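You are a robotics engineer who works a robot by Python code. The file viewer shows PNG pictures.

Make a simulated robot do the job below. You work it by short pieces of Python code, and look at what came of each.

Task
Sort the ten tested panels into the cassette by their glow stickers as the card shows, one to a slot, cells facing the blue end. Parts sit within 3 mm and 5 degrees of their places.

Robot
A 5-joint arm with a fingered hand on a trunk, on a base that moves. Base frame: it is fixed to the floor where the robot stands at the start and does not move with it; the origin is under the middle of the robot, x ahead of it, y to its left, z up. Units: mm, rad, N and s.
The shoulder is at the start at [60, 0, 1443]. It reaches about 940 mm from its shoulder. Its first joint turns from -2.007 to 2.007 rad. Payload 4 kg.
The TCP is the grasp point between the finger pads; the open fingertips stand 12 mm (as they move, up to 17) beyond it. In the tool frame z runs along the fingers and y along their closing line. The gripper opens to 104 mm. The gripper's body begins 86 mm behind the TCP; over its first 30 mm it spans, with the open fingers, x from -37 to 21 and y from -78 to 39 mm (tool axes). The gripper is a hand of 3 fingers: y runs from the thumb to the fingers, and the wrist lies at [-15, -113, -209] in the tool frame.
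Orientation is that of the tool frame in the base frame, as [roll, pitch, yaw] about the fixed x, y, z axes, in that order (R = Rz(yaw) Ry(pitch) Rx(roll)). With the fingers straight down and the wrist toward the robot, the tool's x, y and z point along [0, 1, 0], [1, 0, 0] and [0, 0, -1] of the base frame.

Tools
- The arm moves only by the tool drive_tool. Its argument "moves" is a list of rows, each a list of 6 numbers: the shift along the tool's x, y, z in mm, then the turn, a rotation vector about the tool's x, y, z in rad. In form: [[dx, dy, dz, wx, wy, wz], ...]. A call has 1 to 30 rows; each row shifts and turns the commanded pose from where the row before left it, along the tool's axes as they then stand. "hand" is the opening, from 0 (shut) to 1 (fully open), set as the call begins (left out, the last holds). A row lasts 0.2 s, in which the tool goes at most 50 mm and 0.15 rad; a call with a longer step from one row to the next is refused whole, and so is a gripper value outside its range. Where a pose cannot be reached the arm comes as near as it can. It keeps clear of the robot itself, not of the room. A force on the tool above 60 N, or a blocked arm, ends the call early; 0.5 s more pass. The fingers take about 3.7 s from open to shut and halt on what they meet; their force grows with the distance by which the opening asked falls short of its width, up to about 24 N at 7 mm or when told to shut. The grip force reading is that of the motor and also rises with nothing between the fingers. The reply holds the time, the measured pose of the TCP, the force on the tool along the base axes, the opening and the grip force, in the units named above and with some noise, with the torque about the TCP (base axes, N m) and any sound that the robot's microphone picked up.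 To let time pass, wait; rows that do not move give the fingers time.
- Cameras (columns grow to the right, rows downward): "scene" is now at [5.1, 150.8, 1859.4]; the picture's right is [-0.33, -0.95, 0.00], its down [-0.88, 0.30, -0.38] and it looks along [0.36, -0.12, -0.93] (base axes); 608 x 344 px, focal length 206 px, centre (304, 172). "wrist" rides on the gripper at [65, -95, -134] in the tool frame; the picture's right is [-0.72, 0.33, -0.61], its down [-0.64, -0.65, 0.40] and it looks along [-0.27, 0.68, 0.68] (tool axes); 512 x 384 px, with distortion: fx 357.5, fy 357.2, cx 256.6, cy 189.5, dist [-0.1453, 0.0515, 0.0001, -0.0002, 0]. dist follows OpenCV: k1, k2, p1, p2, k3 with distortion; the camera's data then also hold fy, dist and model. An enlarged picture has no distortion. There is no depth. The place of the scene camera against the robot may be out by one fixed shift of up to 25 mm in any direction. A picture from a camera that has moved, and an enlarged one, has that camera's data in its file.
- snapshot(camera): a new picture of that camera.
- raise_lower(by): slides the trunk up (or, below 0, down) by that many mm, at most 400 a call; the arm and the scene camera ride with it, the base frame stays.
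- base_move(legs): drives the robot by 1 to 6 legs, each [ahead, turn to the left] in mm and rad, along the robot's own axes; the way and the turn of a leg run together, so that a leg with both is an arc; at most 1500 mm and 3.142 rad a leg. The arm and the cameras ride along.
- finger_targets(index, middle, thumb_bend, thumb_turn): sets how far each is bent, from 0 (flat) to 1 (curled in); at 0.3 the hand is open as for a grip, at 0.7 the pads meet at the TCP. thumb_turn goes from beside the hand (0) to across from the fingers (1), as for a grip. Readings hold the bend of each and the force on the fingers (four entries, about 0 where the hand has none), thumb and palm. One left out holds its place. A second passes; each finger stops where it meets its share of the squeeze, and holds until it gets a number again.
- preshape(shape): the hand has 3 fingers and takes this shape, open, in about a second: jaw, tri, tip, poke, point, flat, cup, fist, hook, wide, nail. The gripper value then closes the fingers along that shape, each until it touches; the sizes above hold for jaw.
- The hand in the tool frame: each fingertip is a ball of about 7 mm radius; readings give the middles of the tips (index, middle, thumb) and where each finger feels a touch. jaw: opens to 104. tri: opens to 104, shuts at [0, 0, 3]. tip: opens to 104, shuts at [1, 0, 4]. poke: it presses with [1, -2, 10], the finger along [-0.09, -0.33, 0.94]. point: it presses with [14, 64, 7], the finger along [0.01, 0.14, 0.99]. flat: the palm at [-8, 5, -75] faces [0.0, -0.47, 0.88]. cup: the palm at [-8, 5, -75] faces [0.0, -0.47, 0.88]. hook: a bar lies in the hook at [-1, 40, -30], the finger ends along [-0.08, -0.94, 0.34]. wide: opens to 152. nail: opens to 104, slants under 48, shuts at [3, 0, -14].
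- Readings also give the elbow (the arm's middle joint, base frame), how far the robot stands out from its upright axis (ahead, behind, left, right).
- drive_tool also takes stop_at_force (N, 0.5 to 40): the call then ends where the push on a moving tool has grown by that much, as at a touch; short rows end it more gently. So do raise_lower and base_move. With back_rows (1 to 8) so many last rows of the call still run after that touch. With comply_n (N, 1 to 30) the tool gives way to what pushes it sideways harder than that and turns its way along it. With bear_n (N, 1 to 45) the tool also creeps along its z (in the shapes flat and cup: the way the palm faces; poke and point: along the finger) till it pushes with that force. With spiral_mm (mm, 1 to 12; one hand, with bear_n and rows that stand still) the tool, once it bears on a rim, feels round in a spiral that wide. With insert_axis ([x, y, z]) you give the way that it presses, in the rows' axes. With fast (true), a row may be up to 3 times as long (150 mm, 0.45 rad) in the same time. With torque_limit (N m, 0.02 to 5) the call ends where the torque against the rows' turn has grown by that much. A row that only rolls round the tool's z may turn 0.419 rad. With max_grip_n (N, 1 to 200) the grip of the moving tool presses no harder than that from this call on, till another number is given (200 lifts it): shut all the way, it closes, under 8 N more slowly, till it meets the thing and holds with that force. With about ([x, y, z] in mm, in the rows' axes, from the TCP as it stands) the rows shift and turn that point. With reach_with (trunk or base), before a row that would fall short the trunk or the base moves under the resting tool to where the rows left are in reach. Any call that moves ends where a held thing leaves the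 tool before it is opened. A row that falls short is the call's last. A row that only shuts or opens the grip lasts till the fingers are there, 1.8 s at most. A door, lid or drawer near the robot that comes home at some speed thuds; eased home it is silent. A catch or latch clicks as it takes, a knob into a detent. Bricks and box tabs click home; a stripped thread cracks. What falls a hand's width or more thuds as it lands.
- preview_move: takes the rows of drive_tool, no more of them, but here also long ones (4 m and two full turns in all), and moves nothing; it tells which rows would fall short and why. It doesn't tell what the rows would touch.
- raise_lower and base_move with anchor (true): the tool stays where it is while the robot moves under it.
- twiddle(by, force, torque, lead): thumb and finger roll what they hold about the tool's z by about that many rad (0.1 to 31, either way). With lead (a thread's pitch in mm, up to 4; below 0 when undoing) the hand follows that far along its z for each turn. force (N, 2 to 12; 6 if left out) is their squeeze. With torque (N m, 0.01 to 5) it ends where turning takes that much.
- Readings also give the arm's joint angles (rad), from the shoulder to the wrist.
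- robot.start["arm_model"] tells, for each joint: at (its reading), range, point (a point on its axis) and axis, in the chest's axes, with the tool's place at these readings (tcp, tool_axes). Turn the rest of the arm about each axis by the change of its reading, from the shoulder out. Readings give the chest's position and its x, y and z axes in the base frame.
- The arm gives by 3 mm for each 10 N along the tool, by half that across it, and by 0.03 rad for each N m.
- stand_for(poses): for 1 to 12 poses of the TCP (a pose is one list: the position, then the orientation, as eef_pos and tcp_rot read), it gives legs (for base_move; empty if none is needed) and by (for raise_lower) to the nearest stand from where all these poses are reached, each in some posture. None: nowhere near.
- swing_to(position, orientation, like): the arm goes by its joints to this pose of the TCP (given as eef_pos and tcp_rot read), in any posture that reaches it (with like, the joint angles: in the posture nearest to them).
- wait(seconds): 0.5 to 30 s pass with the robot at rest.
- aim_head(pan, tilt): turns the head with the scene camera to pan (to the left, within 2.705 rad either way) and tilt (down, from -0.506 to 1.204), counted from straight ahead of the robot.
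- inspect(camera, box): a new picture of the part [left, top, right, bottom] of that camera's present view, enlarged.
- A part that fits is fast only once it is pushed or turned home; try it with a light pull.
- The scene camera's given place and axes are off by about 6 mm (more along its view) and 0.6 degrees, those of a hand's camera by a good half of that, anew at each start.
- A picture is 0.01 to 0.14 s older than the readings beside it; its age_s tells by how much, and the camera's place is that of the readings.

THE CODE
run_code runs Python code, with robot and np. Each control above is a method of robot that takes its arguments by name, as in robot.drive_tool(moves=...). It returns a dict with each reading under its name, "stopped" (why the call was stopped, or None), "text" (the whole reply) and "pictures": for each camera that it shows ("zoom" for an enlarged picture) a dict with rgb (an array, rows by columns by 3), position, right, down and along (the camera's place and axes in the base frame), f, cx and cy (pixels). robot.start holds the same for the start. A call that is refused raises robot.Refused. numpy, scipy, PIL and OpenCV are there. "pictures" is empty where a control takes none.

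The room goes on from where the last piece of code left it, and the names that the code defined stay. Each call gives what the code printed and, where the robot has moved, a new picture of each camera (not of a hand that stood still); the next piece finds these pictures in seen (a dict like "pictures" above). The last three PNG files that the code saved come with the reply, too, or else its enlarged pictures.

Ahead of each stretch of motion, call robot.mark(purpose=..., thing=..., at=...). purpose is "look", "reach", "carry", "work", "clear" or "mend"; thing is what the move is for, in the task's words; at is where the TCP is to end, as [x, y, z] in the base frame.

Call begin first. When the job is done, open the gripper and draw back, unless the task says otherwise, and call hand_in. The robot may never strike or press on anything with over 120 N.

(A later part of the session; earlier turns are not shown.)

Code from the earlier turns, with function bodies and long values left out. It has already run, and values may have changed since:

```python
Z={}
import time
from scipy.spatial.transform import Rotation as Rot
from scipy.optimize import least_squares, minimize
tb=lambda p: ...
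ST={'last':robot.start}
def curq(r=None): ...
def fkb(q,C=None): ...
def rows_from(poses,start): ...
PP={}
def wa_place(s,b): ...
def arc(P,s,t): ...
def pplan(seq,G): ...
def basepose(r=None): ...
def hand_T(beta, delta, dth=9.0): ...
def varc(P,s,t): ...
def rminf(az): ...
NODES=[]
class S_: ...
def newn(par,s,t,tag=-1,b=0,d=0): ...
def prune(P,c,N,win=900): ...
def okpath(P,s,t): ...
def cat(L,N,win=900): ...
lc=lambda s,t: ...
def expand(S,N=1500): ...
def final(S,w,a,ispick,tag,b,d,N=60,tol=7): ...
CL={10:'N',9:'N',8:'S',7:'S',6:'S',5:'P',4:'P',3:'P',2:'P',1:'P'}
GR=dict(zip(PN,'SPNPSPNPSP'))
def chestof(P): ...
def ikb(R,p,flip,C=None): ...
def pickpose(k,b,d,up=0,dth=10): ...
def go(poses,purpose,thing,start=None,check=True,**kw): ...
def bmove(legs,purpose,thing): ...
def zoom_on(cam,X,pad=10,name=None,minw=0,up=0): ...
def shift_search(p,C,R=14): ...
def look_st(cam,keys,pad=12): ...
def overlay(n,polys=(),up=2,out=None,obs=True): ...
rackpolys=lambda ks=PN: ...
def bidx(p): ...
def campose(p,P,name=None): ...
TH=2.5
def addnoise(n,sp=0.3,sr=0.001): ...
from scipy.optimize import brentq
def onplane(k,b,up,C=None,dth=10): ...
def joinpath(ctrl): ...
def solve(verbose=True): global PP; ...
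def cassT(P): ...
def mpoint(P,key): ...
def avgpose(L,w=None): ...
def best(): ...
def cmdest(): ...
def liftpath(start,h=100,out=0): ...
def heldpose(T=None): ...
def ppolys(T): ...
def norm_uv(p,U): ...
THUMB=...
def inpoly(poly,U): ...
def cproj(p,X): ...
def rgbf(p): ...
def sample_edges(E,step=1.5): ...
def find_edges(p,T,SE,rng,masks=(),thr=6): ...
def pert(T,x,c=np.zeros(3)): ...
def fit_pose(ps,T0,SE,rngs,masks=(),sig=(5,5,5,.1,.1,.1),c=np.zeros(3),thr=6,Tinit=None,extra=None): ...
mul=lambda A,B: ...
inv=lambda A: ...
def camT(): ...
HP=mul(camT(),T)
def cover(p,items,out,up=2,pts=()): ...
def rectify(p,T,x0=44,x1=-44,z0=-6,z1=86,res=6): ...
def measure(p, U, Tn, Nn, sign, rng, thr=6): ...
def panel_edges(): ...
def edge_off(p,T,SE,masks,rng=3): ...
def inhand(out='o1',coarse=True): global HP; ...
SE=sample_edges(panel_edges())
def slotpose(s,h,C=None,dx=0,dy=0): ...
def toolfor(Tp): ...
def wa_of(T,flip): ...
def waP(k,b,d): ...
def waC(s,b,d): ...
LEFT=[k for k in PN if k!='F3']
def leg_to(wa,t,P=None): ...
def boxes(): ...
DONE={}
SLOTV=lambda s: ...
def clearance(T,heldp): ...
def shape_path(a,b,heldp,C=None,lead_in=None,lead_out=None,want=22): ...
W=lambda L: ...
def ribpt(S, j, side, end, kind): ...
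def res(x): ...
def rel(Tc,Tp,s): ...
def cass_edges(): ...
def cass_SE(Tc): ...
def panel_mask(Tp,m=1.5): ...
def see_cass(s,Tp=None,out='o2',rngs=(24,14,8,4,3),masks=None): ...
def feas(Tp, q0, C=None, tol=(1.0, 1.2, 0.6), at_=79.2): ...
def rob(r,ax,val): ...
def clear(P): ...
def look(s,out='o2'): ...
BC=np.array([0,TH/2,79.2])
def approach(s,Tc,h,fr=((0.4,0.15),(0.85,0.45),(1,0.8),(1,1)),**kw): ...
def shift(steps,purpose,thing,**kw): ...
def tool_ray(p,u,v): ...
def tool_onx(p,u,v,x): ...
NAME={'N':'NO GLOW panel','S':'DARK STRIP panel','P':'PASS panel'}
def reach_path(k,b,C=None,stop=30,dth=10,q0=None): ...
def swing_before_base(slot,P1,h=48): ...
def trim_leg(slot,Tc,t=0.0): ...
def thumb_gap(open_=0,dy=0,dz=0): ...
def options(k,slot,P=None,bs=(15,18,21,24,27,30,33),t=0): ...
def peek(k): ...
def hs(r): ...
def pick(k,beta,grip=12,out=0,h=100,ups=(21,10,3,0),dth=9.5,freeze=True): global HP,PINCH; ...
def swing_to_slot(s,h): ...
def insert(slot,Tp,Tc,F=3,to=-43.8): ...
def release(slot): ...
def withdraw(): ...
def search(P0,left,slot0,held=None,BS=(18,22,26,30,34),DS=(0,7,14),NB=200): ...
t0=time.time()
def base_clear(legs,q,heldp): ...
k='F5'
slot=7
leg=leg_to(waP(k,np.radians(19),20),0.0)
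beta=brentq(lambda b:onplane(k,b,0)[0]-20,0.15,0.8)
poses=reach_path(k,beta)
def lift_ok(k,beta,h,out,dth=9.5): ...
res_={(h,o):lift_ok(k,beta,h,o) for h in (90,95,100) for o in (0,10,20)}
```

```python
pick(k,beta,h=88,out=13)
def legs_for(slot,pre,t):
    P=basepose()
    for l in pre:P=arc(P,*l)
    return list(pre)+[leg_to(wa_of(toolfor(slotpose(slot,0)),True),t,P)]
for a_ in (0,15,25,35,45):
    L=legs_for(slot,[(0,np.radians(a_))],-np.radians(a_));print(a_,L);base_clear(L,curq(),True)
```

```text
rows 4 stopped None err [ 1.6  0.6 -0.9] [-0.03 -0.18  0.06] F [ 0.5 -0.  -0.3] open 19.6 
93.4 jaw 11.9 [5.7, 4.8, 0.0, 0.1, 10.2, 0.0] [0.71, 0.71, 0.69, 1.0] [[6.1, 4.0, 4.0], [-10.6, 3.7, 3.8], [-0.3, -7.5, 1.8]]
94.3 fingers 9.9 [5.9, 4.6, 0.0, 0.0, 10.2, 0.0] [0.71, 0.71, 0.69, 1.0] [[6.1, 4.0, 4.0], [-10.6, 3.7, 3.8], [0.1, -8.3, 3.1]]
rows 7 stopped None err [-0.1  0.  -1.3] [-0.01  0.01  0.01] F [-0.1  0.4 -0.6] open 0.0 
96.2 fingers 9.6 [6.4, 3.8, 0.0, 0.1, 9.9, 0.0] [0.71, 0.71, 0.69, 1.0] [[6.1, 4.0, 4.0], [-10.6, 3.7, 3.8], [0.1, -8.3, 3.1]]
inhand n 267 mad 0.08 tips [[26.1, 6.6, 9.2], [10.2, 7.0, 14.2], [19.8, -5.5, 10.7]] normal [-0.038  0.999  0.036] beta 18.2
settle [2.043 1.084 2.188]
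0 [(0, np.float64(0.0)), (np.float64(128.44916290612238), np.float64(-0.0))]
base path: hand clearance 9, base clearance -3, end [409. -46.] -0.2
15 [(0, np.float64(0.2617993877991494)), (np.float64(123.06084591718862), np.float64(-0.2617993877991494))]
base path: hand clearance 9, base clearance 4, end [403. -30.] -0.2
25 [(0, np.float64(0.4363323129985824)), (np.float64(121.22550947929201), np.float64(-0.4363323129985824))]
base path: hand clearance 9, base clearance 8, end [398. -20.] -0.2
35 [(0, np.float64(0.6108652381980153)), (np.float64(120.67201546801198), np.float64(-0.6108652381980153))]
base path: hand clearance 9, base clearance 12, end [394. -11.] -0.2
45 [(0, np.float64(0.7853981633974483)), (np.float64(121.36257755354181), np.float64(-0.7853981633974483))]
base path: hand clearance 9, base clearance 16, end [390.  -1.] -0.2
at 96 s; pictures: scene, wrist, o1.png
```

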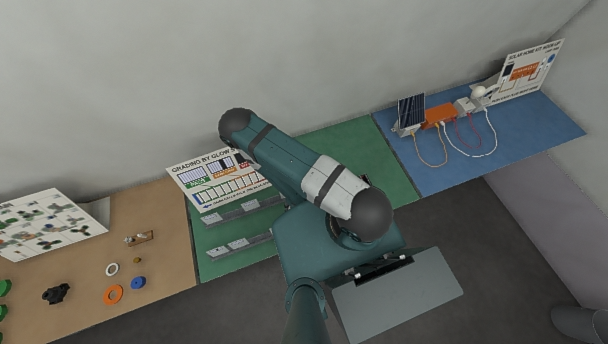

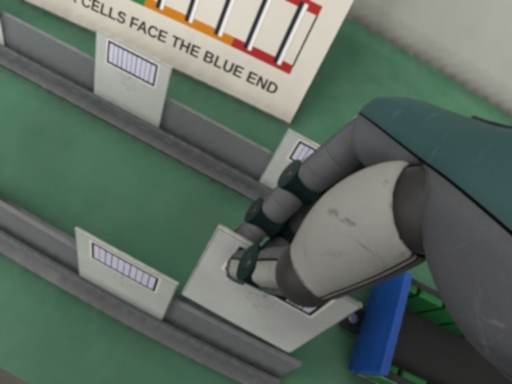

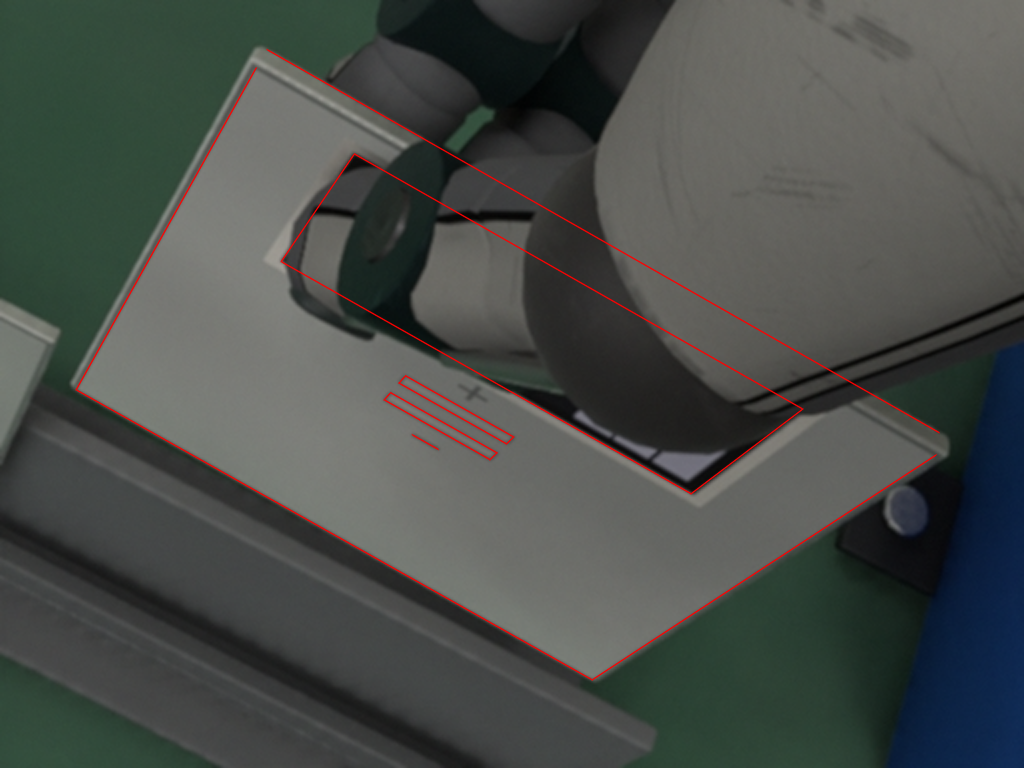

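```python
def opt_legs(wa,ns=(1,2,3),ispick=False,endclr=28,pathclr=24,P0=None,tries=25,extra=None):
    P0=basepose() if P0 is None else P0;w,a=wa;ph=np.arctan2(a[1],a[0]);rng_=np.random.default_rng(0);out=[]
    def path(x):
        P=P0;Q=[]
        for s,t in zip(x[::2]*100,x[1::2]/2.5):
            f=np.linspace(0,1,7)[1:];q=varc(np.tile(P,(6,1)),s*f,t*f);Q.append(q);P=q[-1]
        du=w[0]-P[0]-60*np.cos(P[2]);dv=w[1]-P[1]-60*np.sin(P[2])
        return np.vstack(Q),-np.sin(ph)*du+np.cos(ph)*dv,np.cos(ph)*du+np.sin(ph)*dv,ph-P[2]
    def ineq(x):
        Q,lat,r,az=path(x);return np.r_[(clear(Q[:-1]).ravel()-pathclr)/50,(clear(Q[-1]).ravel()-endclr)/50,(r-(rminf(az) if ispick else 260))/100,((560 if ispick else 530)-r)/100,1.75-abs(az)]
    for n in ns:
        bestx=None
        for i in range(tries if n>1 else 6):
            s=minimize(lambda x:np.sqrt(x[::2]**2+x[1::2]**2+1e-3).sum()+(extra(path(x)[0][-1]) if extra else 0),rng_.normal(0,1.5,2*n),method='SLSQP',bounds=[(-6,6)]*(2*n),constraints=[{'type':'eq','fun':lambda x:path(x)[1]/50},{'type':'ineq','fun':ineq}],options={'maxiter':80})
            if abs(path(s.x)[1])<0.3 and ineq(s.x).min()>-0.01 and (bestx is None or s.fun<bestx.fun):bestx=s
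        if bestx is not None:
            x=bestx.x;L=list(zip(x[::2]*100,x[1::2]/2.5));Q,lat,r,az=path(x);out.append((bestx.fun*100+100*n,L))
            print(n,'cost %.0f'%out[-1][0],[(round(s),round(np.degrees(t))) for s,t in L],'end',Q[-1,:2].round(),round(np.degrees(Q[-1,2])),'r %.0f az %.0f'%(r,np.degrees(az)))
    return min(out,key=lambda o:o[0])[1]
L=opt_legs(wa_of(toolfor(slotpose(slot,0)),True),endclr=24,pathclr=22)
```

```text
2 cost 792 [(-39, 62), (164, -62)] end [383.  16.] 0 r 415 az -67
3 cost 714 [(-69, 22), (101, 14), (87, -36)] end [383.  16.] 0 r 415 az -67
at 96 s; pictures: none, as the robot has not moved
```

```python
L=opt_legs(wa_of(toolfor(slotpose(slot,0)),True),ns=(3,),endclr=30,pathclr=26)
P1=base_clear(L,curq(),True)[2]
poses,q=swing_before_base(slot,P1,h=55);assert base_clear(L,q,True)[0]>15
r=go(poses,'carry',NAME[GR[k]],start=best());hs(r)
T,_=inhand(None)
L=opt_legs(wa_of(toolfor(slotpose(slot,0)),True),ns=(3,),endclr=30,pathclr=26)
assert base_clear(L,curq(),True)[0]>13
r=bmove(L,'carry',NAME[GR[k]]);hs(r)
Tp,Tc,c=look(slot);st,poses=approach(slot,Tc,6);print(trim_leg(slot,Tc))
```

```text
3 cost 781 [(-94, 23), (115, 18), (99, -41)] end [377.  30.] 0 r 430 az -67
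base path: hand clearance 9, base clearance 26, end [377.  30.] -0.0
q [  67.   73.   98.   53. -153.] [ 430. -278.]
rows 20 clear [13, 17, 29, 36, 50, 46, 47, 49, 52, 58, 59, 47, 37, 29, 24, 22, 22, 25, 24, 26]
base path: hand clearance 22, base clearance 26, end [377.  30.] -0.0
rows 20 stopped None err [0.7 0.4 1.2] [-0.22  0.19 -0.23] F [-0.3  0.7  0.4] open 0.0 
100.6 fingers 9.5 [6.4, 3.5, 0.0, 0.0, 9.9, 0.0] [0.71, 0.71, 0.69, 1.0] [[6.1, 4.0, 4.0], [-10.6, 3.7, 3.8], [-0.5, -7.7, 1.8]]
inhand n 268 mad 0.14 tips [[26.1, 6.6, 9.1], [10.2, 7.1, 14.1], [18.8, -4.9, 9.8]] normal [-0.048  0.997  0.054] beta 18.3
3 cost 791 [(-97, 23), (116, 18), (101, -42)] end [377.  32.] 0 r 436 az -67
base path: hand clearance 23, base clearance 26, end [377.  32.] -0.0
base stopped None at [378.4  31.9] -0.01 off [ 1.4 -0. ] -0.01 clock 105.3
105.3 fingers 9.9 [6.4, 3.6, 0.0, 0.0, 9.9, 0.1] [0.71, 0.71, 0.69, 1.0] [[6.1, 4.0, 4.0], [-10.6, 3.7, 3.8], [-0.5, -7.7, 1.8]]
inhand n 264 mad 0.09 tips [[26.1, 6.7, 9.2], [10.2, 7.2, 14.2], [18.9, -4.8, 9.9]] normal [-0.046  0.997  0.058] beta 18.3
cass n [44, 41, 197] mad 0.29 x [ 1.22  0.24 -0.29] [ 1.3 -0.1  0. ]
bottom mid [ 3.07 -0.7  55.77] L [-36.9  -0.6  55.9] R [43.1 -0.8 55.7] top [  3.3   1.5 134.9] rot deg [-1.6   0.14 -0.11]
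residual tilt [ 0.02 -0.08 -0.03]
(np.float64(0.10452360466848505), 0.0)
at 105 s; pictures: scene, wrist, o2.png
```

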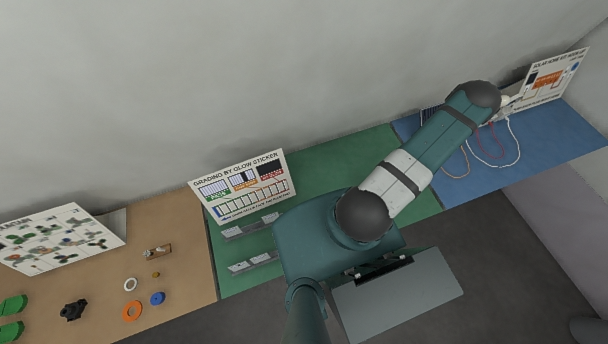

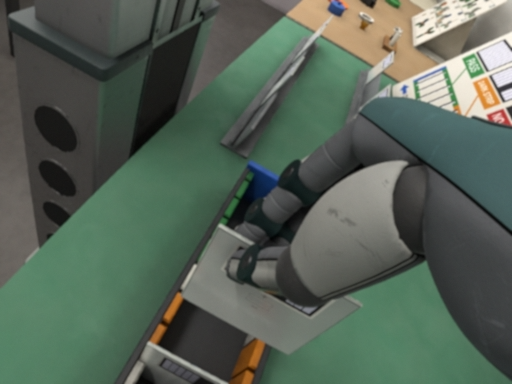

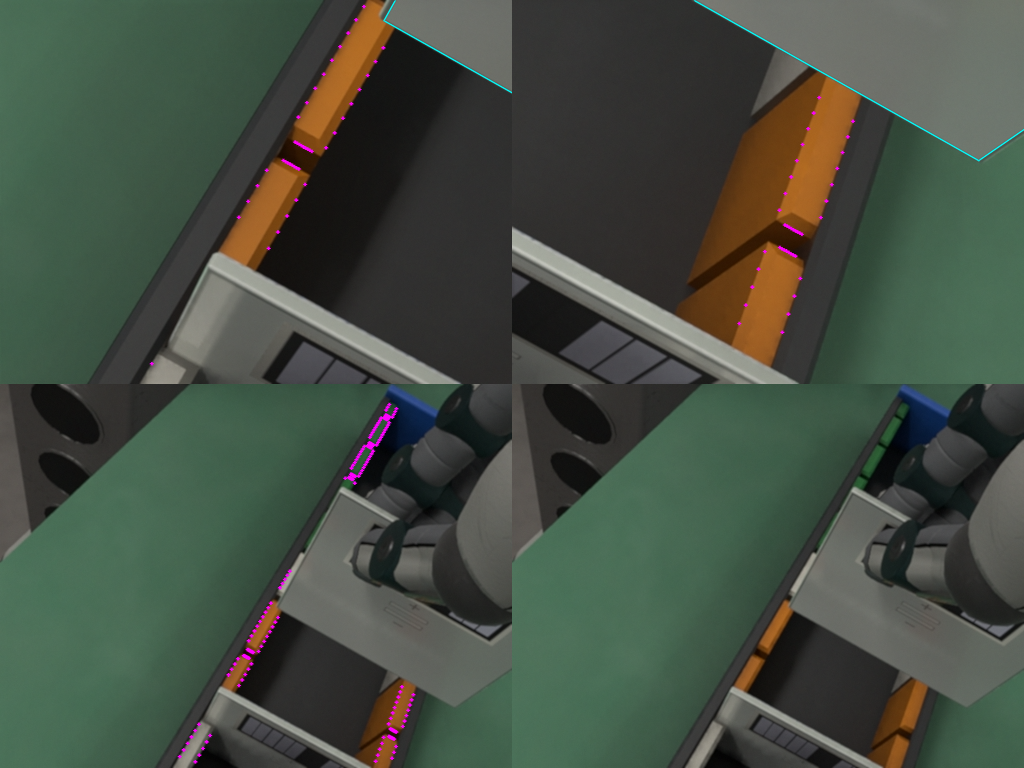

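```python
def insert(slot,Tp,Tc,F=4,to=-43.5):
    Dm=mul(inv(Tc),Tp);c=Dm[0]@BC+Dm[1]-[0,(5.5-slot)*30,0];dn=Dm[0][:,2]
    D=c[2]-to;zs=[z for z in (2.5,5,8,11,15,20,25,30,35,40,45,50) if z<D-3]+[D-1.5,D]
    r=shift([(-c[0]+dn[0]*max(0,z-c[2])/2+0.5*z/D,-c[1]-0.5*z/D+dn[1]*max(0,z-c[2])/2,-z) for z in zs],'carry',NAME[GR[ST['k']]],stop_at_force=F);hs(r)
    Tp=mul(inv(camT()),HP);Tc=see_cass(slot,Tp,None);c=rel(Tc,Tp,slot)
    # did the panel slip in the fingers?
    p=Z[zoom_on('wrist',ppolys(heldpose())[0][0],14)];keep=(SE[0][:,2]<30);S2=tuple(a[keep] for a in SE)
    e=edge_off(p,Tp,S2,[THUMB],8);print('edge offsets',e);cover(p,[(Tp,panel_edges(),(255,0,0))],'o3',1)
    return c,r
def place(slot,Tc,c):
    fr=((0.25,0.12),(0.65,0.4),(0.95,0.7),(1,0.92),(1,1)) if c[2]>30 else ((0.6,0.25),(1,0.7),(1,1))
    st,poses=approach(slot,Tc,6.5,fr=fr)
    r=go(poses,'carry',NAME[GR[ST['k']]],start=st);hs(r)
    Tp,Tc,c=look(slot);print('thumb gap',thumb_gap());ST['see']=(Tp,Tc,c)
    if abs(c[0])<1.6 and abs(c[1])<1.6:
        c2,r=insert(slot,Tp,Tc)
        return c2[2]<-41.5
    return False
ok=place(slot,Tc,c);print(ok)
```

```text
residual tilt [ 0.02 -0.08 -0.03]
rows 5 stopped None err [-0.5  2.1  1. ] [ 0.01 -0.07  0.01] F [-0.1 -0.5 -0.5] open 0.0 
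106.7 fingers 10.3 [6.3, 3.6, 0.1, 0.0, 9.9, 0.0] [0.71, 0.71, 0.69, 1.0] [[6.1, 4.0, 4.0], [-10.6, 3.7, 3.8], [-0.5, -7.7, 1.8]]
inhand n 266 mad 0.10 tips [[26.1, 6.7, 9.1], [10.2, 7.2, 14.1], [18.9, -4.8, 9.9]] normal [-0.047  0.997  0.058] beta 18.3
cass n [13, 13, 159] mad 0.29 x [-0.56 -0.32 -1.77] [ 1.  -0.7  1. ]
bottom mid [-0.1  -0.24  6.78] L [-40.1  -0.2   6.6] R [39.9 -0.3  7. ] top [-0.5 -0.2 86. ] rot deg [-0.05 -0.29 -0.11]
thumb gap 2.4
rows 13 stopped None err [1.1 0.3 0.5] [-0.15  0.07  0.13] F [-0.1 -0.1  0.4] open 0.0 
109.6 fingers 10.7 [6.5, 3.6, 0.0, 0.1, 10.1, 0.1] [0.71, 0.71, 0.69, 1.0] [[6.1, 4.0, 4.0], [-10.6, 3.7, 3.8], [-0.5, -7.7, 1.8]]
cass n [0, 0, 162] mad 0.30 x [ 0.11 -1.69  2.  ] [-0.2 -0.1  1. ]
bottom mid [  0.8    1.7  -45.48] L [-39.2   1.7 -45.7] R [ 40.8   1.7 -45.3] top [ 0.4  1.6 33.7] rot deg [ 0.09 -0.32  0.04]
edge offsets [None, 0.05, None, 0.19, -0.05, -0.11, 0.23]
True
at 110 s; pictures: scene, wrist, o2.png, o3.png
```

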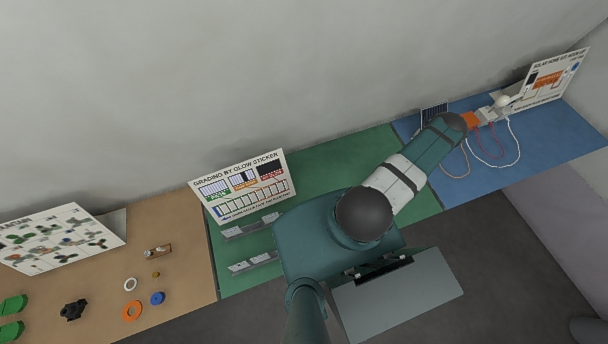

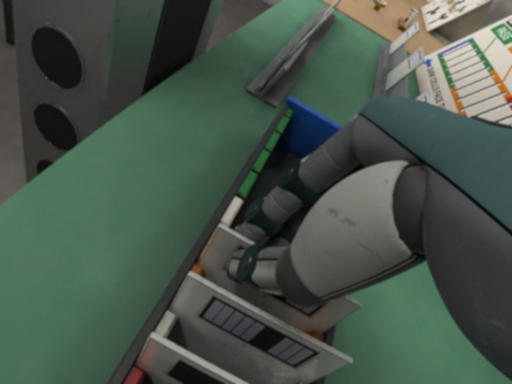

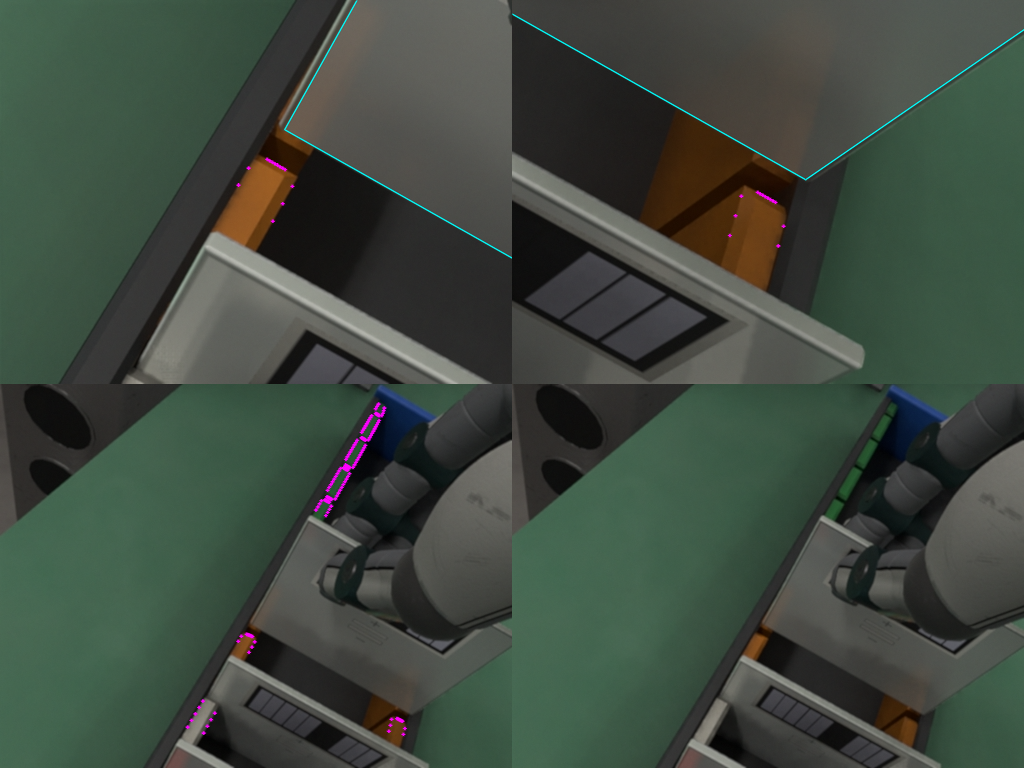

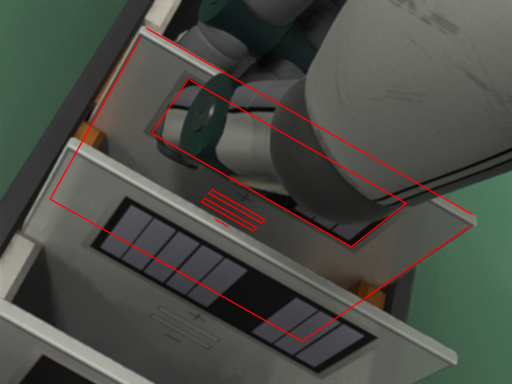

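```python
assert release(slot);r=withdraw()
SETTLE=Rot.from_rotvec(np.radians([2.9,-0.2,4.2])).as_matrix()
t0=time.time();PL=search(basepose(),LEFT,6,BS=(16,19,22,25,28,31),DS=(0,7,14,21));print(time.time()-t0)
```

```text
110.7 fingers 0.1 [0.1, 0.0, 0.1, 0.0, 0.1, 0.1] [0.64, 0.66, 0.67, 1.0] [[6.0, 13.8, 3.9], [-10.8, 12.8, 4.5], [0.0, -12.2, 1.7]]
0.675 [-0.2, -0.7, -0.6] None
[[26.3, 16.4, 8.4], [10.5, 16.3, 14.2], [19.2, -9.3, 10.0]]
rows 4 stopped None err [-0.8  0.9  0.9] [-0.12 -0.09  0.02] F [-0.2 -0.1 -0.4] open 11.8 
cost 3520.1645720435977
F1 leg -312 -15 P 70 73 -15 clr 262 b 31 d 7
6 leg 252 25 P 320 62 10 clr 64 b 31 d 7
F4 leg -25 -5 P 295 58 5 clr 101 b 19 d 21
5 leg 82 -5 P 377 62 0 clr 30 b 19 d 21
B3 leg 0 0 P 377 62 0 clr 30 b 25 d 14
4 leg 0 0 P 377 62 0 clr 30 b 25 d 14
-1 leg -200 60 P 212 -33 60 clr 63 
B5 leg -288 20 P 114 -303 80 clr 63 b 16 d 21
-1 leg 200 15 P 123 -103 95 clr 112 
3 leg 419 -85 P 355 199 10 clr 29 b 16 d 21
F2 leg -75 0 P 281 186 10 clr 60 b 25 d 0
2 leg 71 -10 P 352 193 0 clr 28 b 25 d 0
B1 leg 0 0 P 352 193 0 clr 28 b 28 d 0
1 leg 0 0 P 352 193 0 clr 28 b 28 d 0
194.17124438285828
at 112 s; pictures: scene, wrist, o1.png
```

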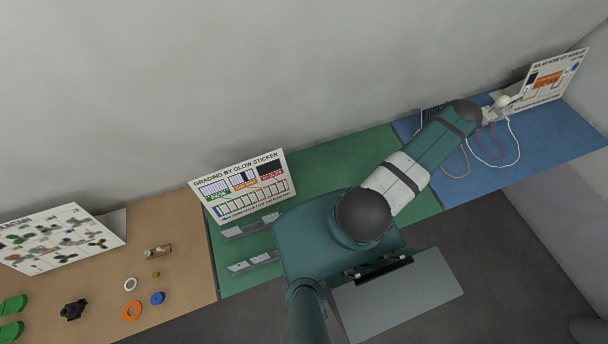

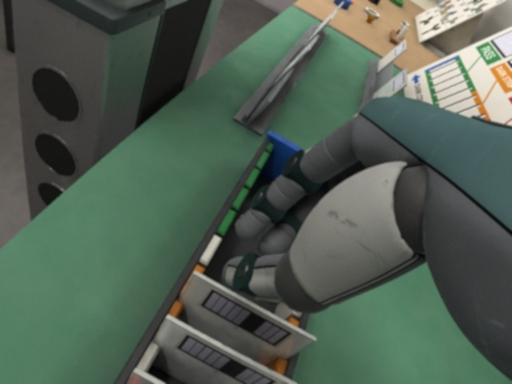

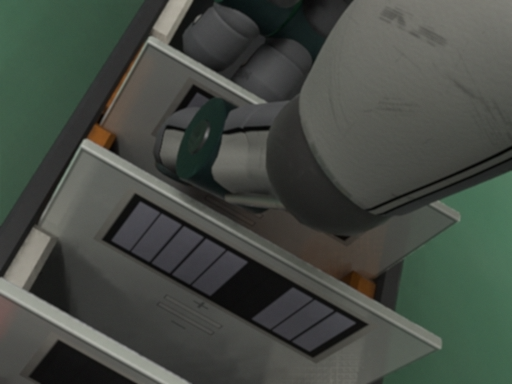

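```python
k='F1';slot=6
leg=leg_to(waP(k,np.radians(30.5),8),np.radians(-15));print(leg)
assert base_clear([leg],curq(),False)[0]>14
r=bmove([leg],'reach',NAME[GR[k]])
beta=brentq(lambda b:onplane(k,b,0)[0]-8,0.3,0.8);print(np.degrees(beta))
poses=reach_path(k,beta);print([tb(p).round().tolist() for R,p in poses])
r=go(poses,'reach',NAME[GR[k]],start=best(),hand=0.2);peek(k)
```

```text
(np.float64(-317.44678939527205), np.float64(-0.2617993877991494))
base path: hand clearance 28, base clearance 28, end [65. 73.] -15.0
base stopped None at [60.8 74.9] -15.0 off [-3.9  1.7] -0.02 clock 113.8
29.874437495129325
delta 8.0 q [-60.  82.  90. -26.  59.] [ 427. -338.]
rows 25 clear [240, 226, 210, 196, 179, 163, 148, 135, 105, 72, 46, 34, 33, 23, 22, 22, 22, 22, 23, 24, 25, 24, 20, 12, 2]
[[134.0, -222.0, 925.0], [149.0, -207.0, 927.0], [169.0, -186.0, 931.0], [188.0, -167.0, 934.0], [208.0, -149.0, 937.0], [227.0, -130.0, 940.0], [249.0, -111.0, 941.0], [272.0, -90.0, 941.0], [297.0, -65.0, 941.0], [324.0, -38.0, 939.0], [351.0, -7.0, 937.0], [376.0, 24.0, 935.0], [399.0, 58.0, 933.0], [419.0, 92.0, 931.0], [437.0, 128.0, 930.0], [453.0, 166.0, 930.0], [466.0, 204.0, 930.0], [476.0, 243.0, 930.0], [484.0, 282.0, 930.0], [490.0, 322.0, 930.0], [493.0, 363.0, 930.0], [493.0, 403.0, 929.0], [492.0, 443.0, 926.0], [489.0, 470.0, 919.0], [486.0, 478.0, 909.0]]
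rows 25 stopped None err [ 5.  -0.2  1.1] [ 0.03  0.18 -0.21] F [-0.1 -0.2 -0.1] open 20.0
at 119 s; pictures: scene, wrist, o1.png
```

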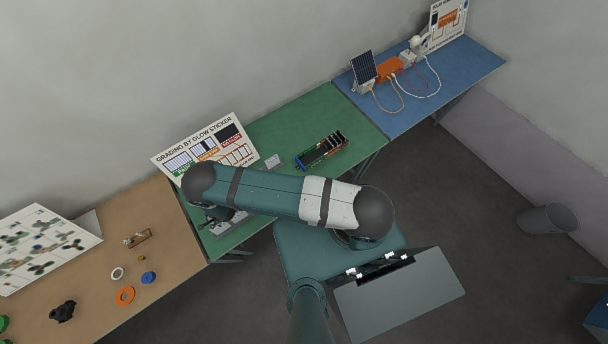

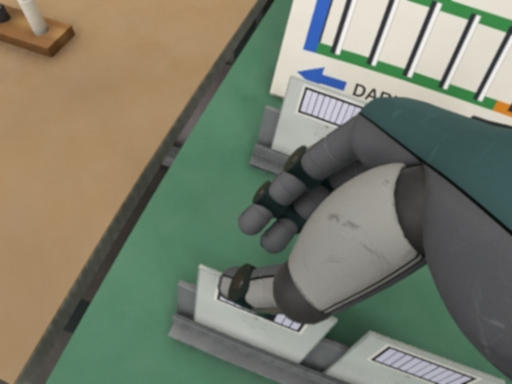

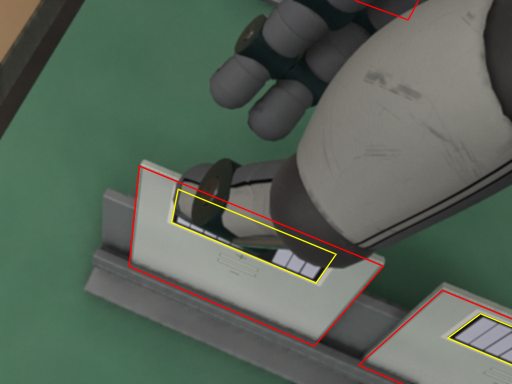

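```python
pick(k,beta,dth=9)
def cass_view(out='o4'):
    C=cassT(PP);n=zoom_on('scene',[C[0]@np.array([x,y,z])+C[1] for x in (-46,46) for y in (-160,160) for z in (-50,36)],1,minw=50)
    overlay(n,[([slotpose(s,-44.3)[0]@np.array([x,TH/2,-0.6])+slotpose(s,-44.3)[1] for x in (-40,40)],(255,0,0)) for s in DONE],out=out);return n
cass_view()
```

```text
rows 4 stopped None err [-1.  -0.4  0.3] [ 0.04  0.17 -0.2 ] F [-0.6 -0.2  0.2] open 20.0 
122.0 jaw 12.0 [7.0, 2.6, 0.0, 0.0, 9.5, 0.1] [0.71, 0.71, 0.69, 1.0] [[6.2, 4.8, 4.4], [-11.5, 5.2, 2.6], [0.1, -7.0, 2.3]]
122.9 fingers 9.2 [6.0, 3.2, 0.1, 0.0, 8.9, 0.0] [0.7, 0.71, 0.69, 1.0] [[4.9, 5.6, 3.8], [-11.5, 5.2, 2.6], [0.1, -7.0, 2.3]]
rows 7 stopped None err [-1.4  0.  -0.8] [-0.01  0.02 -0.01] F [0.4 0.8 0.1] open 0.0 
124.6 fingers 9.0 [6.0, 2.9, 0.0, 0.0, 8.9, 0.0] [0.7, 0.71, 0.69, 1.0] [[4.9, 5.6, 3.8], [-11.5, 5.2, 2.6], [0.1, -7.0, 2.3]]
inhand n 271 mad 0.15 tips [[7.9, 7.3, 7.9], [-6.8, 7.0, 15.3], [3.3, -5.3, 10.0]] normal [-0.012  0.997  0.074] beta 30.7
settle [ 4.263 -0.842  0.662]
at 125 s; pictures: scene, wrist, o1.png, o4.png
```

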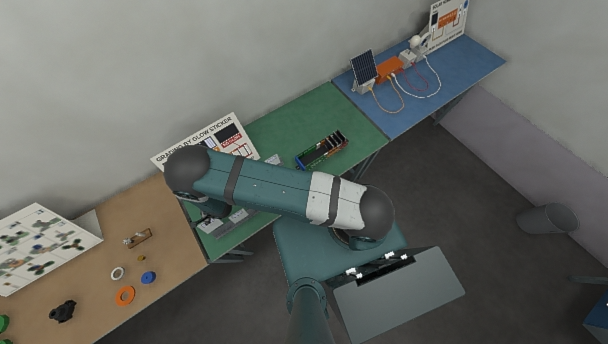

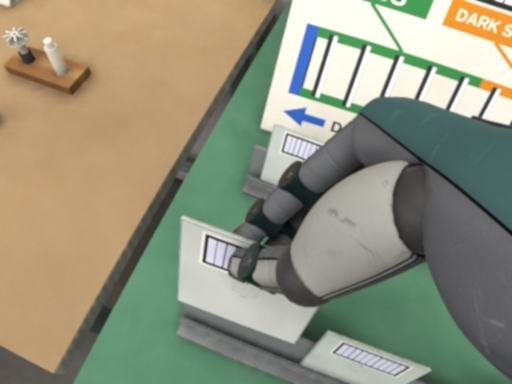

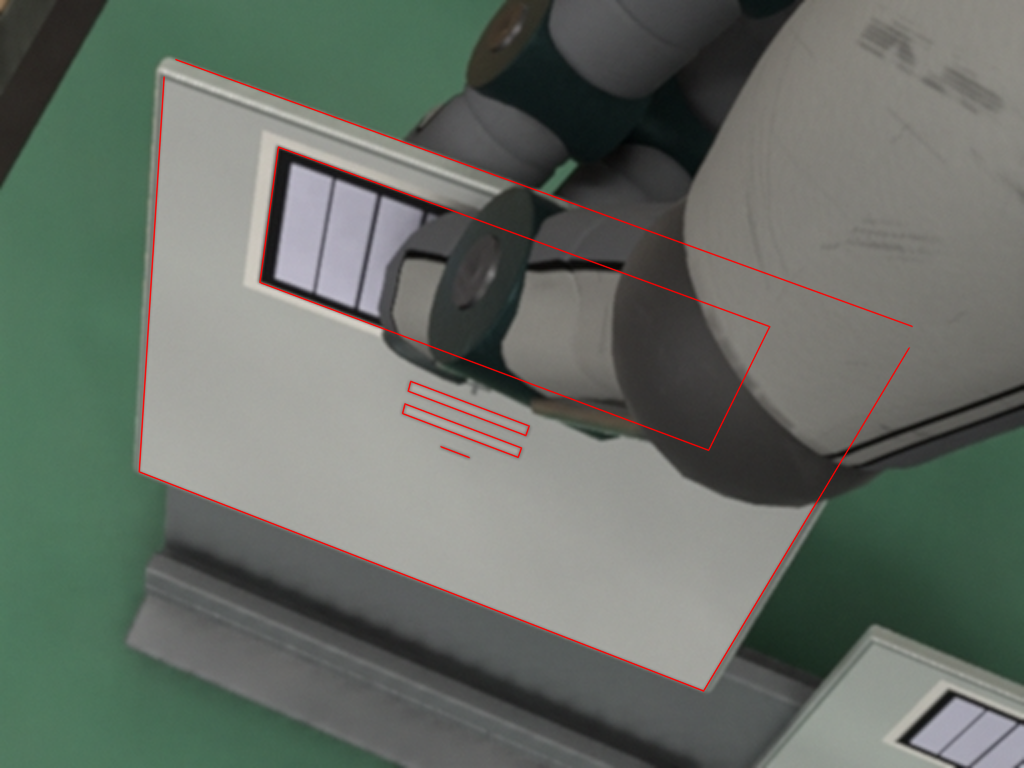

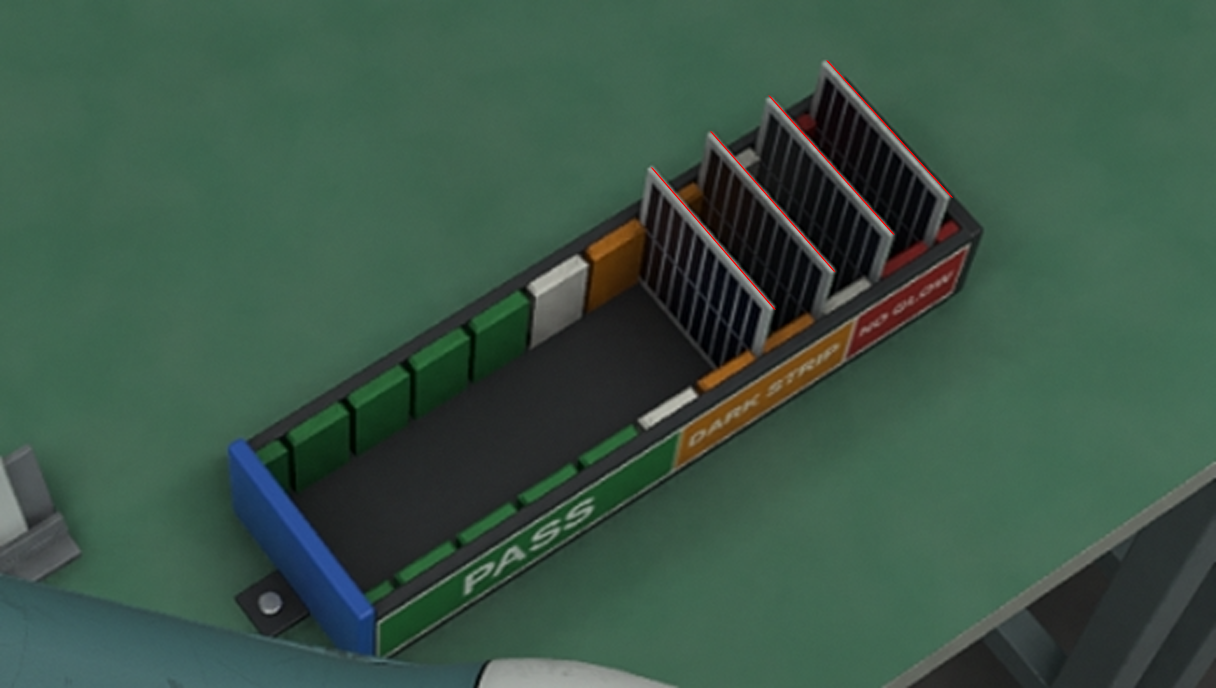

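```python
def carry(slot,pre,t,h=50):
    L=legs_for(slot,pre,t);P1=base_clear(L,curq(),True)[2];nm=NAME[GR[ST['k']]]
    poses,q=swing_before_base(slot,P1,h=h);o,b,_=base_clear(L,q,True);assert o>13 and b>20
    r=go(poses,'carry',nm,start=best());hs(r)
    T,_=inhand(None);L=legs_for(slot,pre,t);print(L)
    o,b,_=base_clear(L,curq(),True);assert o>11 and b>18
    r=bmove(L,'carry',nm);hs(r)
    Tp,Tc,c=look(slot);st,poses=approach(slot,Tc,6);print(trim_leg(slot,Tc));return Tp,Tc,c
Tp,Tc,c=carry(slot,[],np.radians(25))
```

```text
base path: hand clearance 24, base clearance 36, end [348.  62.] 10.0
q [  69.   81.   81.   68. -138.] [ 486. -307.]
rows 24 clear [24, 23, 22, 22, 21, 22, 25, 36, 52, 69, 80, 85, 88, 101, 125, 152, 173, 179, 186, 194, 204, 217, 228, 234]
base path: hand clearance 17, base clearance 36, end [348.  62.] 10.0
rows 24 stopped None err [ 4.1 -1.  -2. ] [-0.25  0.14  0.42] F [-0.2  0.5 -0.5] open 0.0 
130.0 fingers 8.9 [6.1, 2.9, 0.1, 0.0, 8.9, 0.0] [0.7, 0.71, 0.69, 1.0] [[4.9, 5.6, 3.8], [-11.5, 5.2, 2.6], [0.1, -7.0, 2.3]]
inhand n 273 mad 0.17 tips [[7.8, 7.3, 7.8], [-6.9, 7.1, 15.2], [3.4, -5.3, 10.1]] normal [-0.019  0.995  0.095] beta 30.8
[(np.float64(290.70947342293846), np.float64(0.4363323129985824))]
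base path: hand clearance 14, base clearance 31, end [353.  61.] 10.0
base stopped None at [354.9  62.3] 10.43 off [2.2 1. ] 0.45 clock 132.3
132.3 fingers 8.8 [5.9, 2.9, 0.0, 0.1, 8.9, 0.0] [0.7, 0.71, 0.69, 1.0] [[4.9, 5.6, 3.8], [-11.5, 5.2, 2.6], [0.1, -7.0, 2.3]]
inhand n 273 mad 0.22 tips [[7.8, 7.3, 7.8], [-6.9, 7.0, 15.2], [3.4, -5.3, 10.1]] normal [-0.018  0.995  0.097] beta 30.8
cass n [42, 41, 149] mad 0.35 x [ 0.14 -0.22 -0.1 ] [-0.1 -0.5  0.1]
bottom mid [13.87  1.09 47.66] L [-26.1   0.1  47.8] R [53.9  2.1 47.5] top [ 14.2   2.7 126.8] rot deg [-1.14  0.24  1.47]
residual tilt [ 0.12 -0.32 -0.18]
(np.float64(-1.6620807993146236), 0.0)
at 132 s; pictures: scene, wrist, o2.png
```

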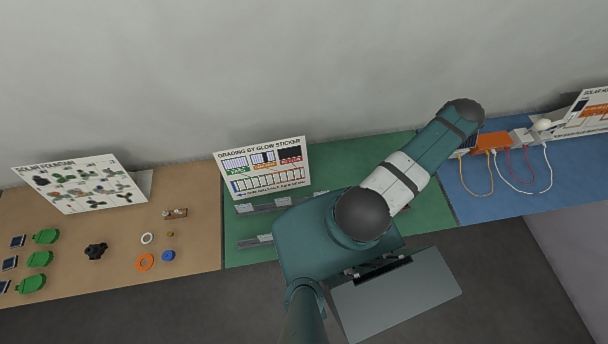

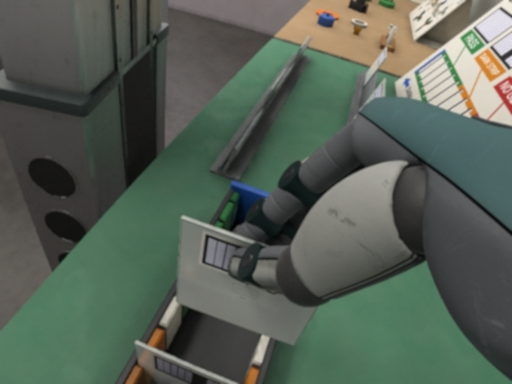

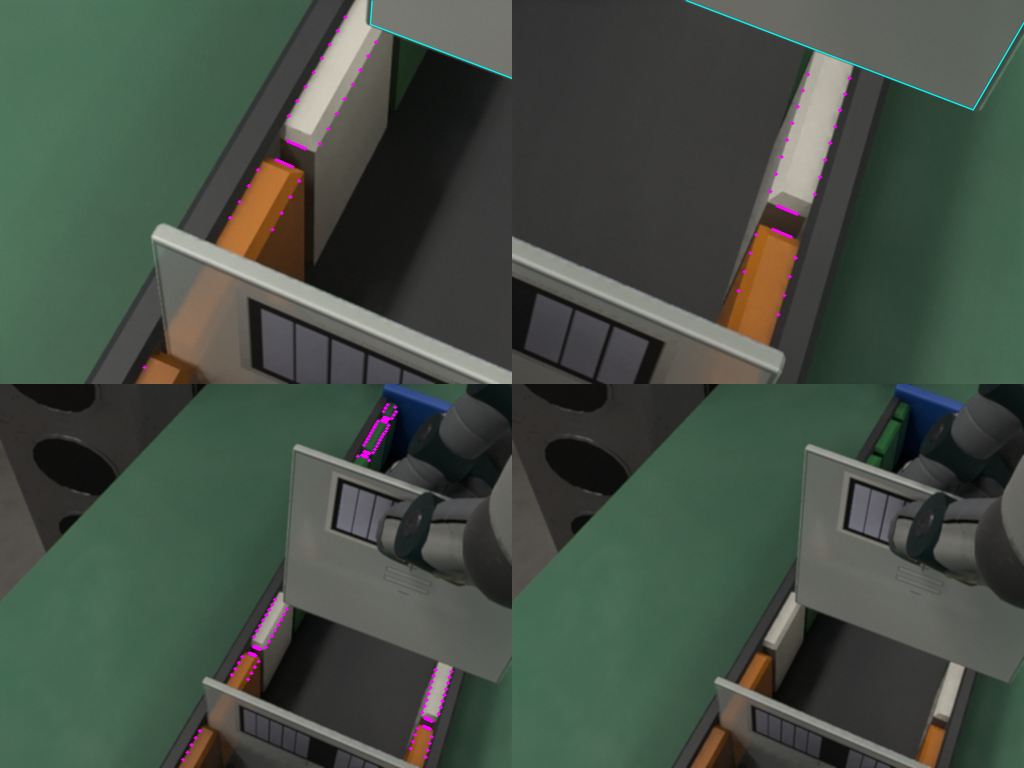

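```python
def place(slot,Tc,c,to=-42.8):
    fr=((0.25,0.12),(0.65,0.4),(0.95,0.7),(1,0.92),(1,1)) if c[2]>30 else ((0.6,0.25),(1,0.7),(1,1))
    st,poses=approach(slot,Tc,6.5,fr=fr)
    r=go(poses,'carry',NAME[GR[ST['k']]],start=st);hs(r)
    Tp,Tc,c=look(slot);print('thumb gap',thumb_gap());ST['see']=(Tp,Tc,c)
    if abs(c[0])<1.6 and abs(c[1])<1.6:
        c2,r=insert(slot,Tp,Tc,to=to)
        return c2[2]<-41 and not r['stopped']
    return False
ok=place(slot,Tc,c);print(ok)
if ok: ok=release(slot)
```

```text
residual tilt [ 0.12 -0.32 -0.18]
rows 5 stopped None err [-0.5  1.3 -1.9] [-0.08  0.21 -0.13] F [ 0.1 -0.1 -0.2] open 0.0 
133.6 fingers 8.4 [6.1, 2.9, 0.1, 0.0, 8.9, 0.0] [0.7, 0.71, 0.69, 1.0] [[4.9, 5.6, 3.8], [-11.5, 5.2, 2.6], [0.1, -7.0, 2.3]]
inhand n 273 mad 0.24 tips [[7.9, 7.3, 7.9], [-6.8, 7.1, 15.2], [3.4, -5.3, 10.2]] normal [-0.018  0.995  0.096] beta 30.8
cass n [21, 12, 132] mad 0.26 x [ 1.16 -0.52 -0.03] [-1.  -3.8 -0.9]
bottom mid [-0.   -0.22  6.9 ] L [-40.   -0.1   6.8] R [40.  -0.4  7. ] top [-0.1 -0.4 86.1] rot deg [ 0.11 -0.09 -0.21]
thumb gap 0.0
rows 13 stopped None err [-0.7 -0.4 -0.6] [-0.12  0.09  0.01] F [ 0.2 -0.7  0.2] open 0.0 
136.6 fingers 8.8 [6.0, 2.9, 0.0, 0.0, 8.9, 0.0] [0.7, 0.71, 0.69, 1.0] [[4.9, 5.6, 3.8], [-11.5, 5.2, 2.6], [0.1, -7.0, 2.3]]
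cass n [0, 0, 134] mad 0.24 x [ 0.52 -0.71 -0.26] [ 0.3  0.1 -1.1]
bottom mid [ -0.25   0.88 -43.41] L [-40.2   1.  -43.7] R [ 39.7   0.8 -43.1] top [-0.9  0.9 35.8] rot deg [ 0.02 -0.47 -0.17]
edge offsets [0.13, 0.16, 0.11, None, -0.1, None, 0.12]
True
137.7 fingers 0.0 [0.0, 0.1, 0.0, 0.0, 0.0, 0.1] [0.61, 0.65, 0.68, 1.0] [[6.4, 15.6, 6.1], [-10.7, 12.8, 3.8], [-0.1, -9.3, 2.6]]
0.6796666666666668 [-1.8, 0.1, 0.6] None
[[10.0, 17.5, 8.1], [-5.8, 14.8, 15.2], [3.4, -7.5, 10.7]]
at 138 s; pictures: scene, wrist, o2.png, o3.png, o1.png
```

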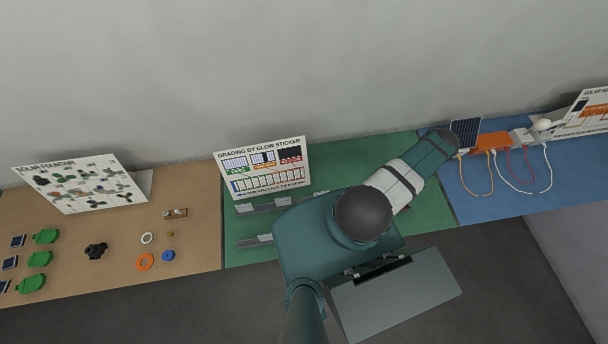

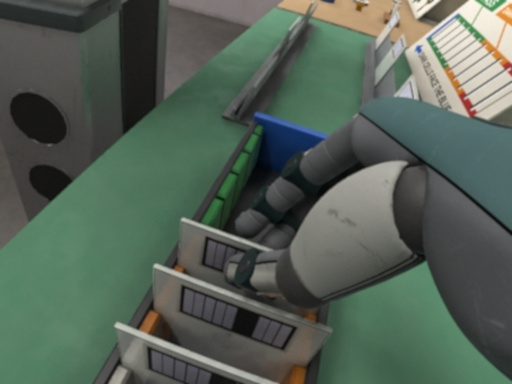

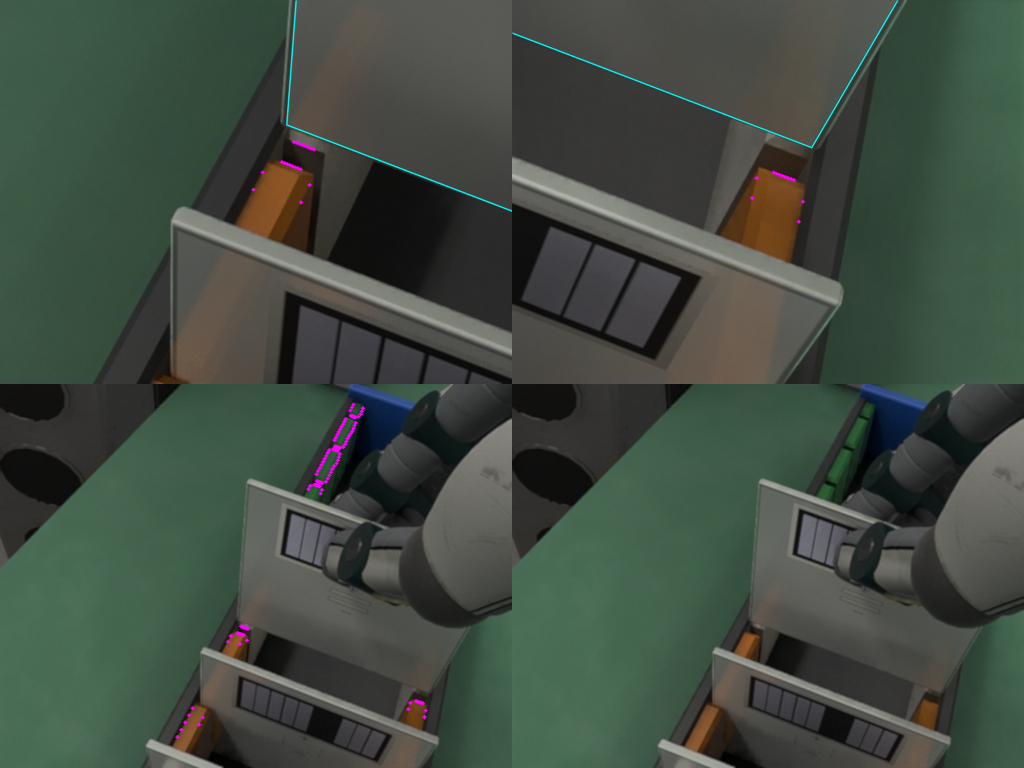

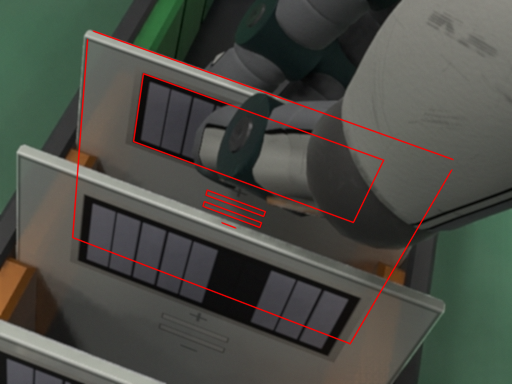

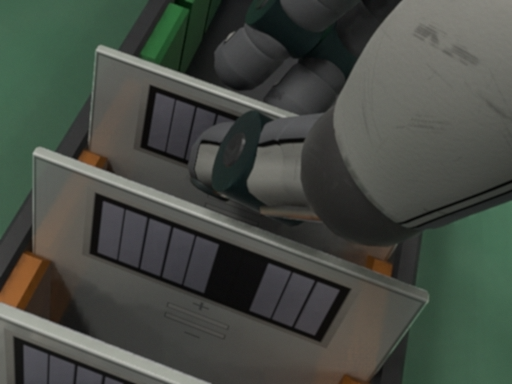

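```python
r=withdraw()
SETTLE=Rot.from_rotvec(np.radians([3.6,-0.4,3.2])).as_matrix()
t0=time.time();PL=search(basepose(),LEFT,5,BS=(14,17,20,23,26,29),DS=(0,7,14,21));print(time.time()-t0)
options('B3',5,bs=(22,24,26,28))
```

```text
rows 4 stopped None err [-0.8 -1.8 -1.2] [ 0.03  0.   -0.05] F [0.2 0.5 0.6] open 9.6 
cost 3274.435954415737
-1 leg -50 0 P 305 53 10 clr 78 
F4 leg -12 -5 P 293 52 5 clr 101 b 20 d 21
-1 leg 0 30 P 293 52 35 clr 31 
5 leg 84 -35 P 372 77 0 clr 34 b 20 d 21
B3 leg 0 0 P 372 77 0 clr 34 b 23 d 21
4 leg 0 0 P 372 77 0 clr 34 b 23 d 21
-1 leg -200 60 P 207 -20 60 clr 67 
B5 leg -334 20 P 96 -332 80 clr 61 b 17 d 21
-1 leg 200 15 P 103 -133 95 clr 132 
3 leg 455 -90 P 364 183 5 clr 30 b 17 d 21
F2 leg -78 5 P 287 172 10 clr 72 b 29 d 0
-1 leg 50 0 P 336 181 10 clr 47 
2 leg 0 0 P 336 181 10 clr 47 b 29 d 0
B1 leg 0 0 P 336 181 10 clr 47 b 29 d 21
1 leg 0 0 P 336 181 10 clr 47 b 29 d 21
186.28217601776123
B3 5 beta 22 delta 25.7 r 208 az 27 leg 7 -> 361 64 clr 21
B3 5 beta 24 delta 41.5 r 213 az 29 leg -15 -> 340 60 clr 43
B3 5 beta 26 delta 56.6 r 218 az 31 leg -36 -> 319 56 clr 64
B3 5 beta 28 delta 70.9 r 222 az 33 leg -56 -> 300 52 clr 83
at 139 s; pictures: scene, wrist
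```

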